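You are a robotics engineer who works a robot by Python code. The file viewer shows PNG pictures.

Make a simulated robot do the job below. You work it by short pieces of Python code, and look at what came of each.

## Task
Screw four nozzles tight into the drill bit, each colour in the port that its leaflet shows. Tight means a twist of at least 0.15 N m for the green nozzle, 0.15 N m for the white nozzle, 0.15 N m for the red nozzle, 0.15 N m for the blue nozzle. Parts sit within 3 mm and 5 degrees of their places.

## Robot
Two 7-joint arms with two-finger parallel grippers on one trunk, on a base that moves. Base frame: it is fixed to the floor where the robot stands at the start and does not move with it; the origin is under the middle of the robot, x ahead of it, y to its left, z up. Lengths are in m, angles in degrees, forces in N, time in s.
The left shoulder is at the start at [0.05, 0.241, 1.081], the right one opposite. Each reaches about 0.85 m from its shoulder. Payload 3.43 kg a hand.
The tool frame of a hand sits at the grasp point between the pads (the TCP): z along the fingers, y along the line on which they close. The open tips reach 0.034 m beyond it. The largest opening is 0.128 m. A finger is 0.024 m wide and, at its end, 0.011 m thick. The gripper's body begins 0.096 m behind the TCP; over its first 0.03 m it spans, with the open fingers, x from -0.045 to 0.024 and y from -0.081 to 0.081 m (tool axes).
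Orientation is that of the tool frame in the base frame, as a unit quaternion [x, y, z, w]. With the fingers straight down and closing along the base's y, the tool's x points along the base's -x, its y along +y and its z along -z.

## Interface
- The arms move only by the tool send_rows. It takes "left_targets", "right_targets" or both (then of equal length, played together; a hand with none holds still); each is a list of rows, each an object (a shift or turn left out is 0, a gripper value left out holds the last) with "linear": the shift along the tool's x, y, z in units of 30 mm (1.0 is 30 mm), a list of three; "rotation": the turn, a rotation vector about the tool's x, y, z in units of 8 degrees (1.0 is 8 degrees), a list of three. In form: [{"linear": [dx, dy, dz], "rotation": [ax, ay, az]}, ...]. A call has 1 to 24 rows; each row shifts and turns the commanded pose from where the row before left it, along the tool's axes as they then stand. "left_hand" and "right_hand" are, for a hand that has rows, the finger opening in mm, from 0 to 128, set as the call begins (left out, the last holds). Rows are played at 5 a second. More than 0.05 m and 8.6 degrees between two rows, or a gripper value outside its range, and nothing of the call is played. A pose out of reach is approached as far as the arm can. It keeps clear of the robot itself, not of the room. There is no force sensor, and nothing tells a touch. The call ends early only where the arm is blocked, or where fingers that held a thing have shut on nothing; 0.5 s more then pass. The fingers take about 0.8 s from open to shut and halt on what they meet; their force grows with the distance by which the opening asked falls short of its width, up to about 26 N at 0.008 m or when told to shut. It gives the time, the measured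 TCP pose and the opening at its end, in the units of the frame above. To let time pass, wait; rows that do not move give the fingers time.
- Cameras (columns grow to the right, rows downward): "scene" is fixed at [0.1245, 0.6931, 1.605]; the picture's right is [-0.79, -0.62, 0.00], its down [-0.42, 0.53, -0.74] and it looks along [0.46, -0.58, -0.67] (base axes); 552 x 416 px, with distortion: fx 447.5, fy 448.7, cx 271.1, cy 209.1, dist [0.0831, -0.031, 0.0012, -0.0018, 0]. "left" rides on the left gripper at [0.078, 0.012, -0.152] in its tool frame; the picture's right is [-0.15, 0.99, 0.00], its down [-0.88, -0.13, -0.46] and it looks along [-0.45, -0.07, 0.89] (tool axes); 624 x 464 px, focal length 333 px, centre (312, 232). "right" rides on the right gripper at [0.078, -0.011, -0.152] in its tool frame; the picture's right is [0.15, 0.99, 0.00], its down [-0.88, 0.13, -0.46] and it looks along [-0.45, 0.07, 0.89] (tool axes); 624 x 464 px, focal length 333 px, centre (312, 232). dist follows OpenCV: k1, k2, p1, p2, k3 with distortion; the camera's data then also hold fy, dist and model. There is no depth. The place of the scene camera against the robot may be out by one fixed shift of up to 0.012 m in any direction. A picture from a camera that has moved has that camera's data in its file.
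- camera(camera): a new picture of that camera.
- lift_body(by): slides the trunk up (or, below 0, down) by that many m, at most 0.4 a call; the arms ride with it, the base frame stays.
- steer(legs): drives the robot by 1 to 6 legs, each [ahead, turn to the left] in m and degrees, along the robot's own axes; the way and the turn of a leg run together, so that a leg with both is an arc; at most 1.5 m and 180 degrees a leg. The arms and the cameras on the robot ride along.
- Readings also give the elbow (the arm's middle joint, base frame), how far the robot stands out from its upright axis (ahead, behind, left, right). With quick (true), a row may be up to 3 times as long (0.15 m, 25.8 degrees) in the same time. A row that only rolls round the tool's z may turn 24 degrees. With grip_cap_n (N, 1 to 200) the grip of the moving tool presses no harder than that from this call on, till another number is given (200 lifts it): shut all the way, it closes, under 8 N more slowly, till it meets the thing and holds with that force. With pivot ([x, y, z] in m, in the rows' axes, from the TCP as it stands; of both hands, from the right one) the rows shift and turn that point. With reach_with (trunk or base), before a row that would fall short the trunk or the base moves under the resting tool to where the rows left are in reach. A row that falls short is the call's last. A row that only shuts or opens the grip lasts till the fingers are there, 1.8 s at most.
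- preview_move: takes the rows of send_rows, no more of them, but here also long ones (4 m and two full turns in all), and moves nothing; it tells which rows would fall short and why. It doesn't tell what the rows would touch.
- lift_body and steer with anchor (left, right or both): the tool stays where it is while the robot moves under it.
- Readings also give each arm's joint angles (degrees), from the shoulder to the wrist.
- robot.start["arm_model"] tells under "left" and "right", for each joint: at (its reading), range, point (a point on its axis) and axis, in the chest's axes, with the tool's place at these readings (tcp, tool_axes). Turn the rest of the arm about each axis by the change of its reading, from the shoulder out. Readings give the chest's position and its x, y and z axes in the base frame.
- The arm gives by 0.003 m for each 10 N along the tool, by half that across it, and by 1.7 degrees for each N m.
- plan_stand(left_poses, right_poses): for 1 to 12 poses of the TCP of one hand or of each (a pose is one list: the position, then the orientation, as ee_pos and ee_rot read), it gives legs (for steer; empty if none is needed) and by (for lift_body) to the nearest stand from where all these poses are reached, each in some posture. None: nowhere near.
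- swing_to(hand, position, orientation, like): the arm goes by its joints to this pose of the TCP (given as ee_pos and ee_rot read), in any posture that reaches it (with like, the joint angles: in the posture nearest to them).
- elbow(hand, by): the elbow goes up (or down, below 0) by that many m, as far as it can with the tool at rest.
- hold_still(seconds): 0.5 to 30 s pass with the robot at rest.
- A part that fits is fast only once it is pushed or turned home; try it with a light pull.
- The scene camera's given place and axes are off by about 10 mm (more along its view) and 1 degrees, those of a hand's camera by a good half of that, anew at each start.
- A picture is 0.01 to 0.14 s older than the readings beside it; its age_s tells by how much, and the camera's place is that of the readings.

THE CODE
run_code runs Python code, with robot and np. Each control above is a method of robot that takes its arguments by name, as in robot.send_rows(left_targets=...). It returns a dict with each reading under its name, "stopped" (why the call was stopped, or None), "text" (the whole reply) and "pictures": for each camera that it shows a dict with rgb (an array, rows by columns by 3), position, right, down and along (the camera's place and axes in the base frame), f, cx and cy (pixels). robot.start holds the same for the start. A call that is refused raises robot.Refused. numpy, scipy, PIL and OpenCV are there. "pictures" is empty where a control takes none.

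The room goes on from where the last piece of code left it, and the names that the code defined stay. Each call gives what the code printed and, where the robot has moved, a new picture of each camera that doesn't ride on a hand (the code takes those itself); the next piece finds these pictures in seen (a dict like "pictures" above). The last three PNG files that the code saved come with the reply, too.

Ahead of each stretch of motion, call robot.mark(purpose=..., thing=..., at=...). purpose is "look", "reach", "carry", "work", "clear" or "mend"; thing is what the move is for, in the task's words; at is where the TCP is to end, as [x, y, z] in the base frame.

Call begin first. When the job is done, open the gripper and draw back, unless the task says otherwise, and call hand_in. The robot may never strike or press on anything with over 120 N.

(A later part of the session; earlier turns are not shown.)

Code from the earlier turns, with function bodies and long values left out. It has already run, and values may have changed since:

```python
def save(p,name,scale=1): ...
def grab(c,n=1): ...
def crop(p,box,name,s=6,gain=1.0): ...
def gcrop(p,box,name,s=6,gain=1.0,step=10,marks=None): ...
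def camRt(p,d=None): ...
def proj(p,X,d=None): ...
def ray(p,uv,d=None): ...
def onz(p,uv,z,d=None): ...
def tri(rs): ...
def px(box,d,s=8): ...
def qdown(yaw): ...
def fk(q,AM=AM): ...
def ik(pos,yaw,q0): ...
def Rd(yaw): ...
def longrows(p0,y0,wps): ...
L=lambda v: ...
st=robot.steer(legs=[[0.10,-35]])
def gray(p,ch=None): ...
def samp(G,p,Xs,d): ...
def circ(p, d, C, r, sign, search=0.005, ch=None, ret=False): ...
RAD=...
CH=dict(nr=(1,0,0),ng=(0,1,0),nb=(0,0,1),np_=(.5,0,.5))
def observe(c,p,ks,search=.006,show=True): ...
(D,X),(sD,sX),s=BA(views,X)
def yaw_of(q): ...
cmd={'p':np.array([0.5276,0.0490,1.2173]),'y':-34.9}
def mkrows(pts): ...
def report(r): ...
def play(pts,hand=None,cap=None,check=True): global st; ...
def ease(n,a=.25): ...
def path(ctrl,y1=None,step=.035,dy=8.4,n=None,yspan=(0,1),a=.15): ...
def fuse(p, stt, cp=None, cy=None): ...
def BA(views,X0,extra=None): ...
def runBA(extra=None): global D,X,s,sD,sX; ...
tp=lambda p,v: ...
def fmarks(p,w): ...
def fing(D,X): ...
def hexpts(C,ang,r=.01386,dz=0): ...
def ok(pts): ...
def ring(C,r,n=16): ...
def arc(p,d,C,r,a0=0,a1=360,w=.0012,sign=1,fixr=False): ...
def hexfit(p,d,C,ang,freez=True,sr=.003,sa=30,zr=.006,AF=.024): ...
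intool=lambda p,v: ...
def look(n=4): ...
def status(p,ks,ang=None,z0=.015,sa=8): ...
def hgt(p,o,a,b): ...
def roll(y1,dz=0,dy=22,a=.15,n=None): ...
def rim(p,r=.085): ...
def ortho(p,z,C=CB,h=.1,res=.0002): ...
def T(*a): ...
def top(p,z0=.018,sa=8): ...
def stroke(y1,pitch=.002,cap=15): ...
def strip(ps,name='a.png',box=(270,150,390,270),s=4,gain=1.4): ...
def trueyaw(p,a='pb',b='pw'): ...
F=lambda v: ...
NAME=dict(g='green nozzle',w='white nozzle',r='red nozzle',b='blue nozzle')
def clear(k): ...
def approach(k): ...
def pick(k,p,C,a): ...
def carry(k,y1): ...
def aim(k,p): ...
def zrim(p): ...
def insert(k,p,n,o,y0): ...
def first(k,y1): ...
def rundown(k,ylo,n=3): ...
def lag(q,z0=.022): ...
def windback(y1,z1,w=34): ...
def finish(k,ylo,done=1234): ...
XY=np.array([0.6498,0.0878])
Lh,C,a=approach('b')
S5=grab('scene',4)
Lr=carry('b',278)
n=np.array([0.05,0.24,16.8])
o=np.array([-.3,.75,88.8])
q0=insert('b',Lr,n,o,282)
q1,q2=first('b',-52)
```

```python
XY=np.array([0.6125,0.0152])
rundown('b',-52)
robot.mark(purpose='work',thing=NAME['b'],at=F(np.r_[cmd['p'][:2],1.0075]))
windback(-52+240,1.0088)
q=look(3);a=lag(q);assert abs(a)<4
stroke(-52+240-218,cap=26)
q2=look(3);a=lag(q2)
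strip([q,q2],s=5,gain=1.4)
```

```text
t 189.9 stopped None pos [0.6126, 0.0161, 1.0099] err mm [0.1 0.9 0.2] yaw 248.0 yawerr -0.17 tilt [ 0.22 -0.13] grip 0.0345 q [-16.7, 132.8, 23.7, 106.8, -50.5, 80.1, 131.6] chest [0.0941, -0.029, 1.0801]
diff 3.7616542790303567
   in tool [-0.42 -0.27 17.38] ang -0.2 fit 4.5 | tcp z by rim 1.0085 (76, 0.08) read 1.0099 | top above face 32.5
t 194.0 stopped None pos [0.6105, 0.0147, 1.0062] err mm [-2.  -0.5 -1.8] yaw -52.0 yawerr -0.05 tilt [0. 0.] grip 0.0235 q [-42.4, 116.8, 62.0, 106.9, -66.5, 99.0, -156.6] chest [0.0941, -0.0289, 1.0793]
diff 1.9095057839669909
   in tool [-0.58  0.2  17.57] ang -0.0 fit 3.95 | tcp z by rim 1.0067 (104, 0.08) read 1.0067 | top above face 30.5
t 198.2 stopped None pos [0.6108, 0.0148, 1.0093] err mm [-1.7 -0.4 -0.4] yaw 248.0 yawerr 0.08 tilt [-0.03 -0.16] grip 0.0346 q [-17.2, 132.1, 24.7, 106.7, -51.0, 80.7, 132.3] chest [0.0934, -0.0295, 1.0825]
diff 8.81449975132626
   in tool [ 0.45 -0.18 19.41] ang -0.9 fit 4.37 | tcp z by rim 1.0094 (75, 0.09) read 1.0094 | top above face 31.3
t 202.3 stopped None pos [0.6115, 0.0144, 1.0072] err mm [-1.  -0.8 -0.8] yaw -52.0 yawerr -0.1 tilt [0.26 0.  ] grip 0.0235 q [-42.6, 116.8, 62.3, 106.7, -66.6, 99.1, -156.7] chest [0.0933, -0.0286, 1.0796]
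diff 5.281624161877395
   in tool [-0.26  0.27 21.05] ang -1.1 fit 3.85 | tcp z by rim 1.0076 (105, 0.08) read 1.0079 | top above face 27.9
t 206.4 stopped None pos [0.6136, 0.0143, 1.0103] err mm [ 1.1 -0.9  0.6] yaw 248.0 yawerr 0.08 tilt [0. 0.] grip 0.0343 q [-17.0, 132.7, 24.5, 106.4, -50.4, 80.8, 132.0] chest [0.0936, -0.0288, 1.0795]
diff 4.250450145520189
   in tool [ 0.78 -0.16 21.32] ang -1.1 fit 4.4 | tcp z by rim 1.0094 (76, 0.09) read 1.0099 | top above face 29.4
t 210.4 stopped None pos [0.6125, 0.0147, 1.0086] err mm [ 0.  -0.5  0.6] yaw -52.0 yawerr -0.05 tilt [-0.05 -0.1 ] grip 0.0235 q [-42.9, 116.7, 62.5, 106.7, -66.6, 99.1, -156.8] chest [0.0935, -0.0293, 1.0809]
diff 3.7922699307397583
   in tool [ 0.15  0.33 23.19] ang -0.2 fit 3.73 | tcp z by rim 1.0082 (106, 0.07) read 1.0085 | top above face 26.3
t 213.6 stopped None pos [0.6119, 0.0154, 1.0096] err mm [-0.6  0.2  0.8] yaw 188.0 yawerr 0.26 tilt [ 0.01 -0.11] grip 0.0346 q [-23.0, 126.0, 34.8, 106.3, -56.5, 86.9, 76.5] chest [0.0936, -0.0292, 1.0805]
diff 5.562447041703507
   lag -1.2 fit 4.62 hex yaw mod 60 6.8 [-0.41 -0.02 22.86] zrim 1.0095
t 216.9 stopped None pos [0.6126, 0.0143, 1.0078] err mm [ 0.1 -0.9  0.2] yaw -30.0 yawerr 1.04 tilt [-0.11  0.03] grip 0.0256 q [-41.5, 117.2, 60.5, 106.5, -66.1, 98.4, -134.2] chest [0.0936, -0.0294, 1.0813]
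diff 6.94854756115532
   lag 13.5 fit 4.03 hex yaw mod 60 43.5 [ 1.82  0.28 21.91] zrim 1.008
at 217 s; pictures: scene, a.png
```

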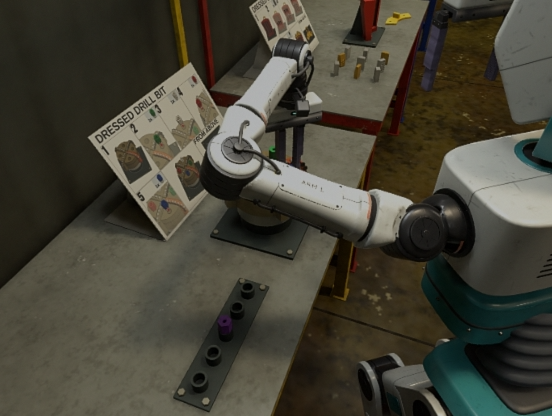

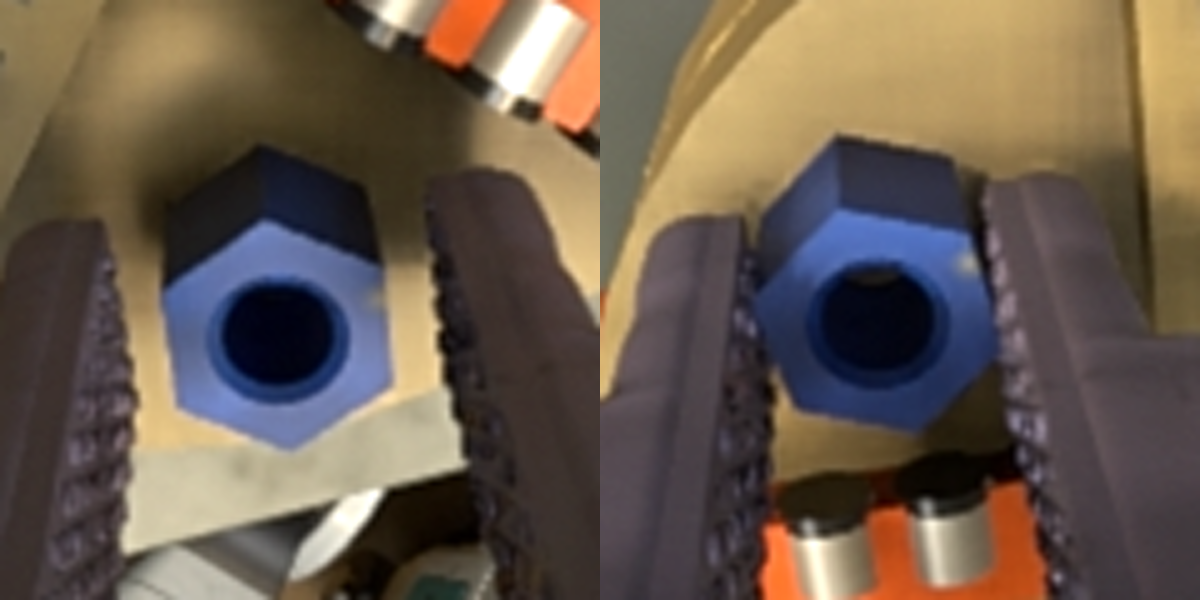

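```python
clear('b')
tgt=np.array([.54,.07,1.17])
robot.mark(purpose='clear',thing=NAME['b'],at=F(tgt))
play(path([cmd['p']+[0,0,.07],tgt],a=.3),hand=128)
Lf=look(6);Sf=grab('scene',4);Rf=grab('right',4)
for k in 'gwrb':
    C0=X['p'+k]+[0,0,.0255]
    uv,C,r,e=circ(Lf,D['left'],C0,RAD['n'+k],1,.003,CH.get('n'+k))
    uv2,C2,r2,e2=circ(Sf,D['scene'],C0,RAD['n'+k],1,.003,CH.get('n'+k))
    print(k,'hand off',((C-C0)*1000).round(1),'scene off',((C2-C0)*1000).round(1),round(e2,2),'tri',((tri([ray(Lf,uv,D['left']),ray(Sf,uv2,D['scene'])])-X['p'+k])*1000).round(1))
save(Lf,'a.png',2);gcrop(Sf,(220,125,320,205),'b.png',10,1.6);gcrop(Rf,(480,190,624,330),'c.png',7,1.2)
```

```text
t 218.3 stopped None pos [0.6129, 0.0158, 1.0405] err mm [0.4 0.6 0.5] yaw -30.0 yawerr -0.02 tilt [-0.03 -0.11] grip 0.0322 q [-38.6, 119.2, 61.5, 103.0, -63.2, 102.0, -136.1] chest [0.0935, -0.0293, 1.0813]
t 220.2 stopped None pos [0.5405, 0.0698, 1.171] err mm [ 0.5 -0.2  1. ] yaw -30.0 yawerr -0.02 tilt [-0.03 -0.11] grip 0.128 q [-5.0, 126.6, 44.0, 98.7, -43.8, 113.4, -139.7] chest [0.0936, -0.0294, 1.0807]
diff 1.172729240347775
diff 0.7978432158119658
diff 5.0108299716327735
g hand off [ 0.6 -1.9  0. ] scene off [-2.9 -3.2  0. ] 1.09 tri [-2.5 -1.4 27.3]
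w hand off [ 0.7 -1.5  0. ] scene off [ 2.2 -2.6  0. ] 0.67 tri [ 0.4 -1.2 26.7]
r hand off [ 0.7 -1.3  0. ] scene off [0.1 4.6 0. ] 0.86 tri [ 4.9 -1.6 19. ]
b hand off [ 0.5 -1.4  0. ] scene off [-6.1 -4.   0. ] 0.72 tri [-3.3 -2.3 26.5]
at 220 s; pictures: scene, a.png, b.png, c.png
```

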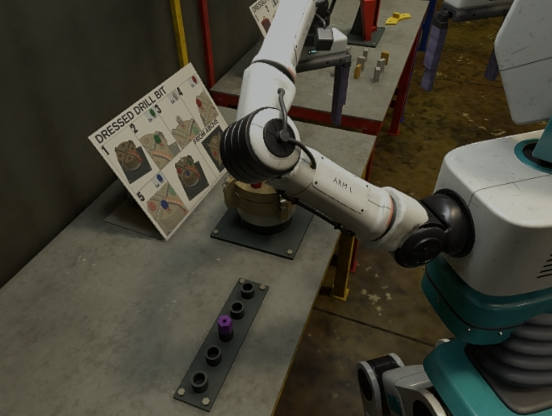

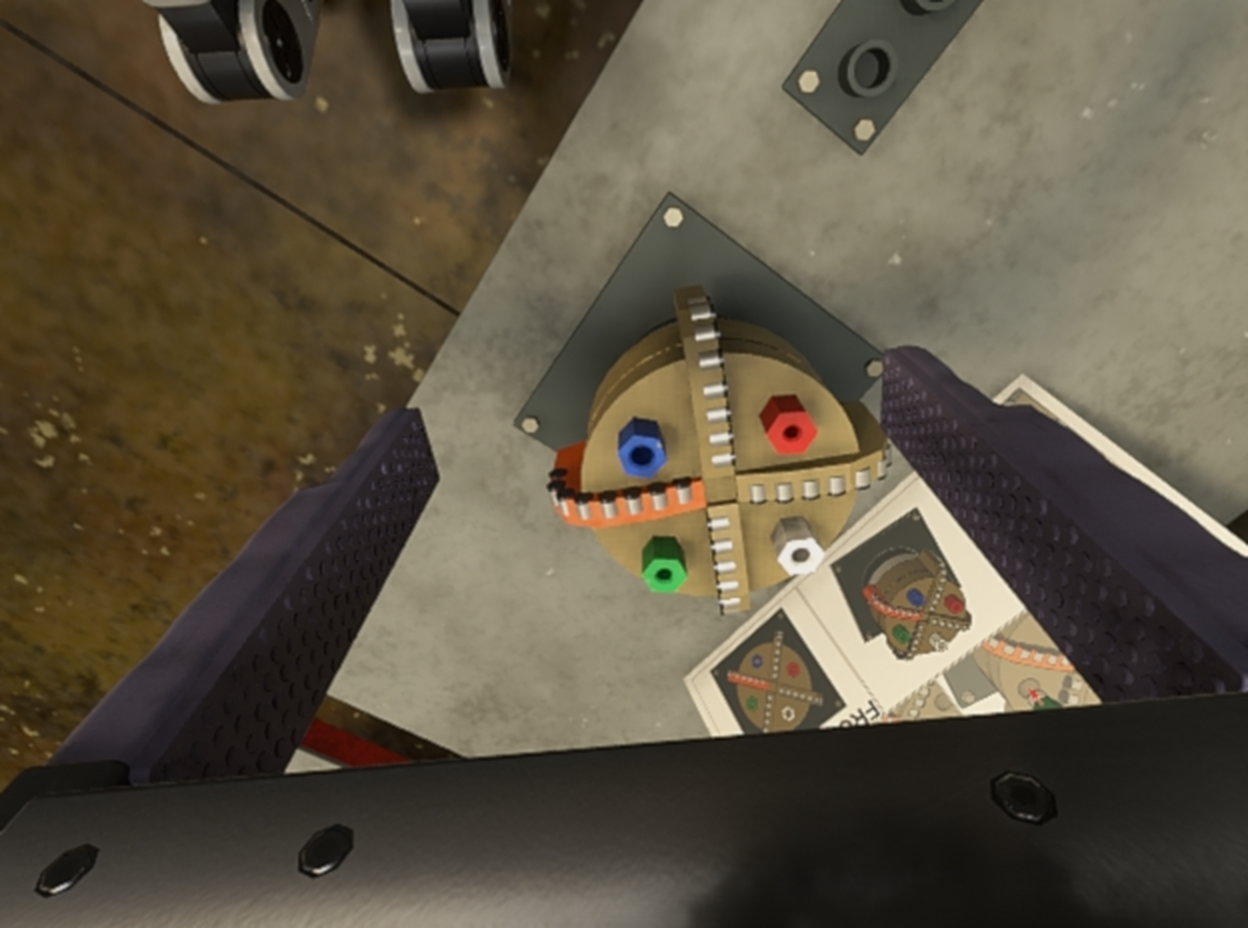

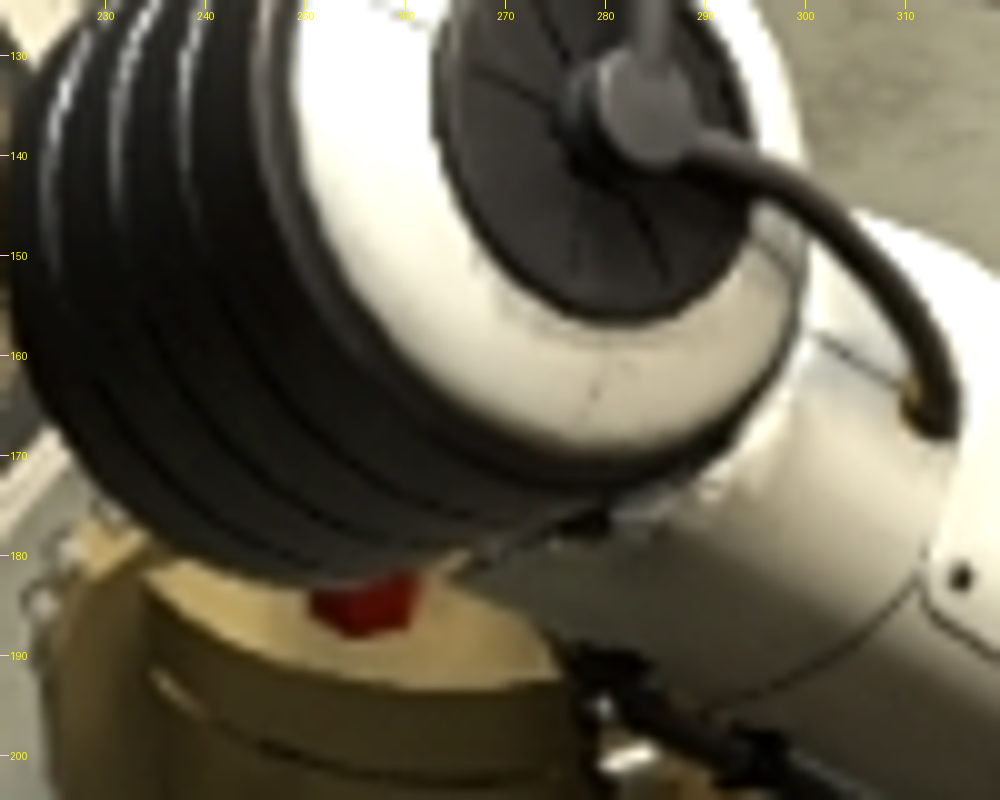

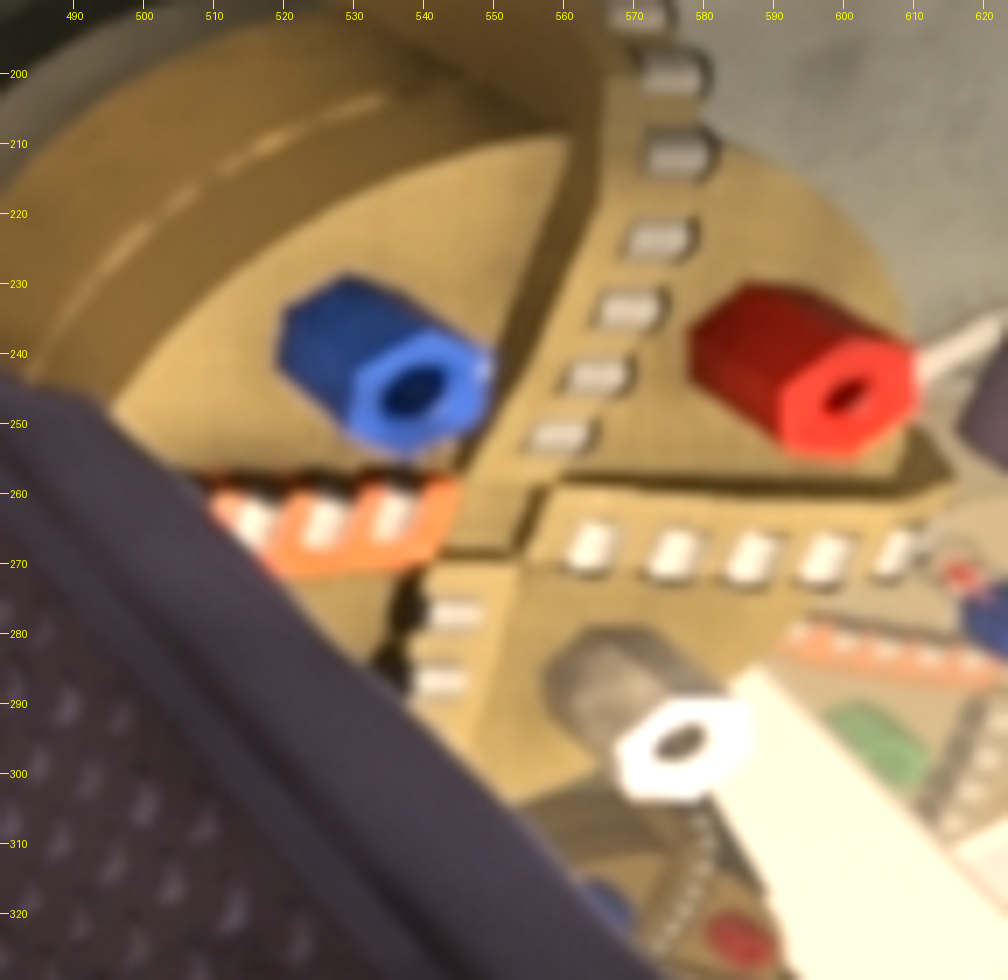

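Request:
hand_in()

```text
Handed in.
```

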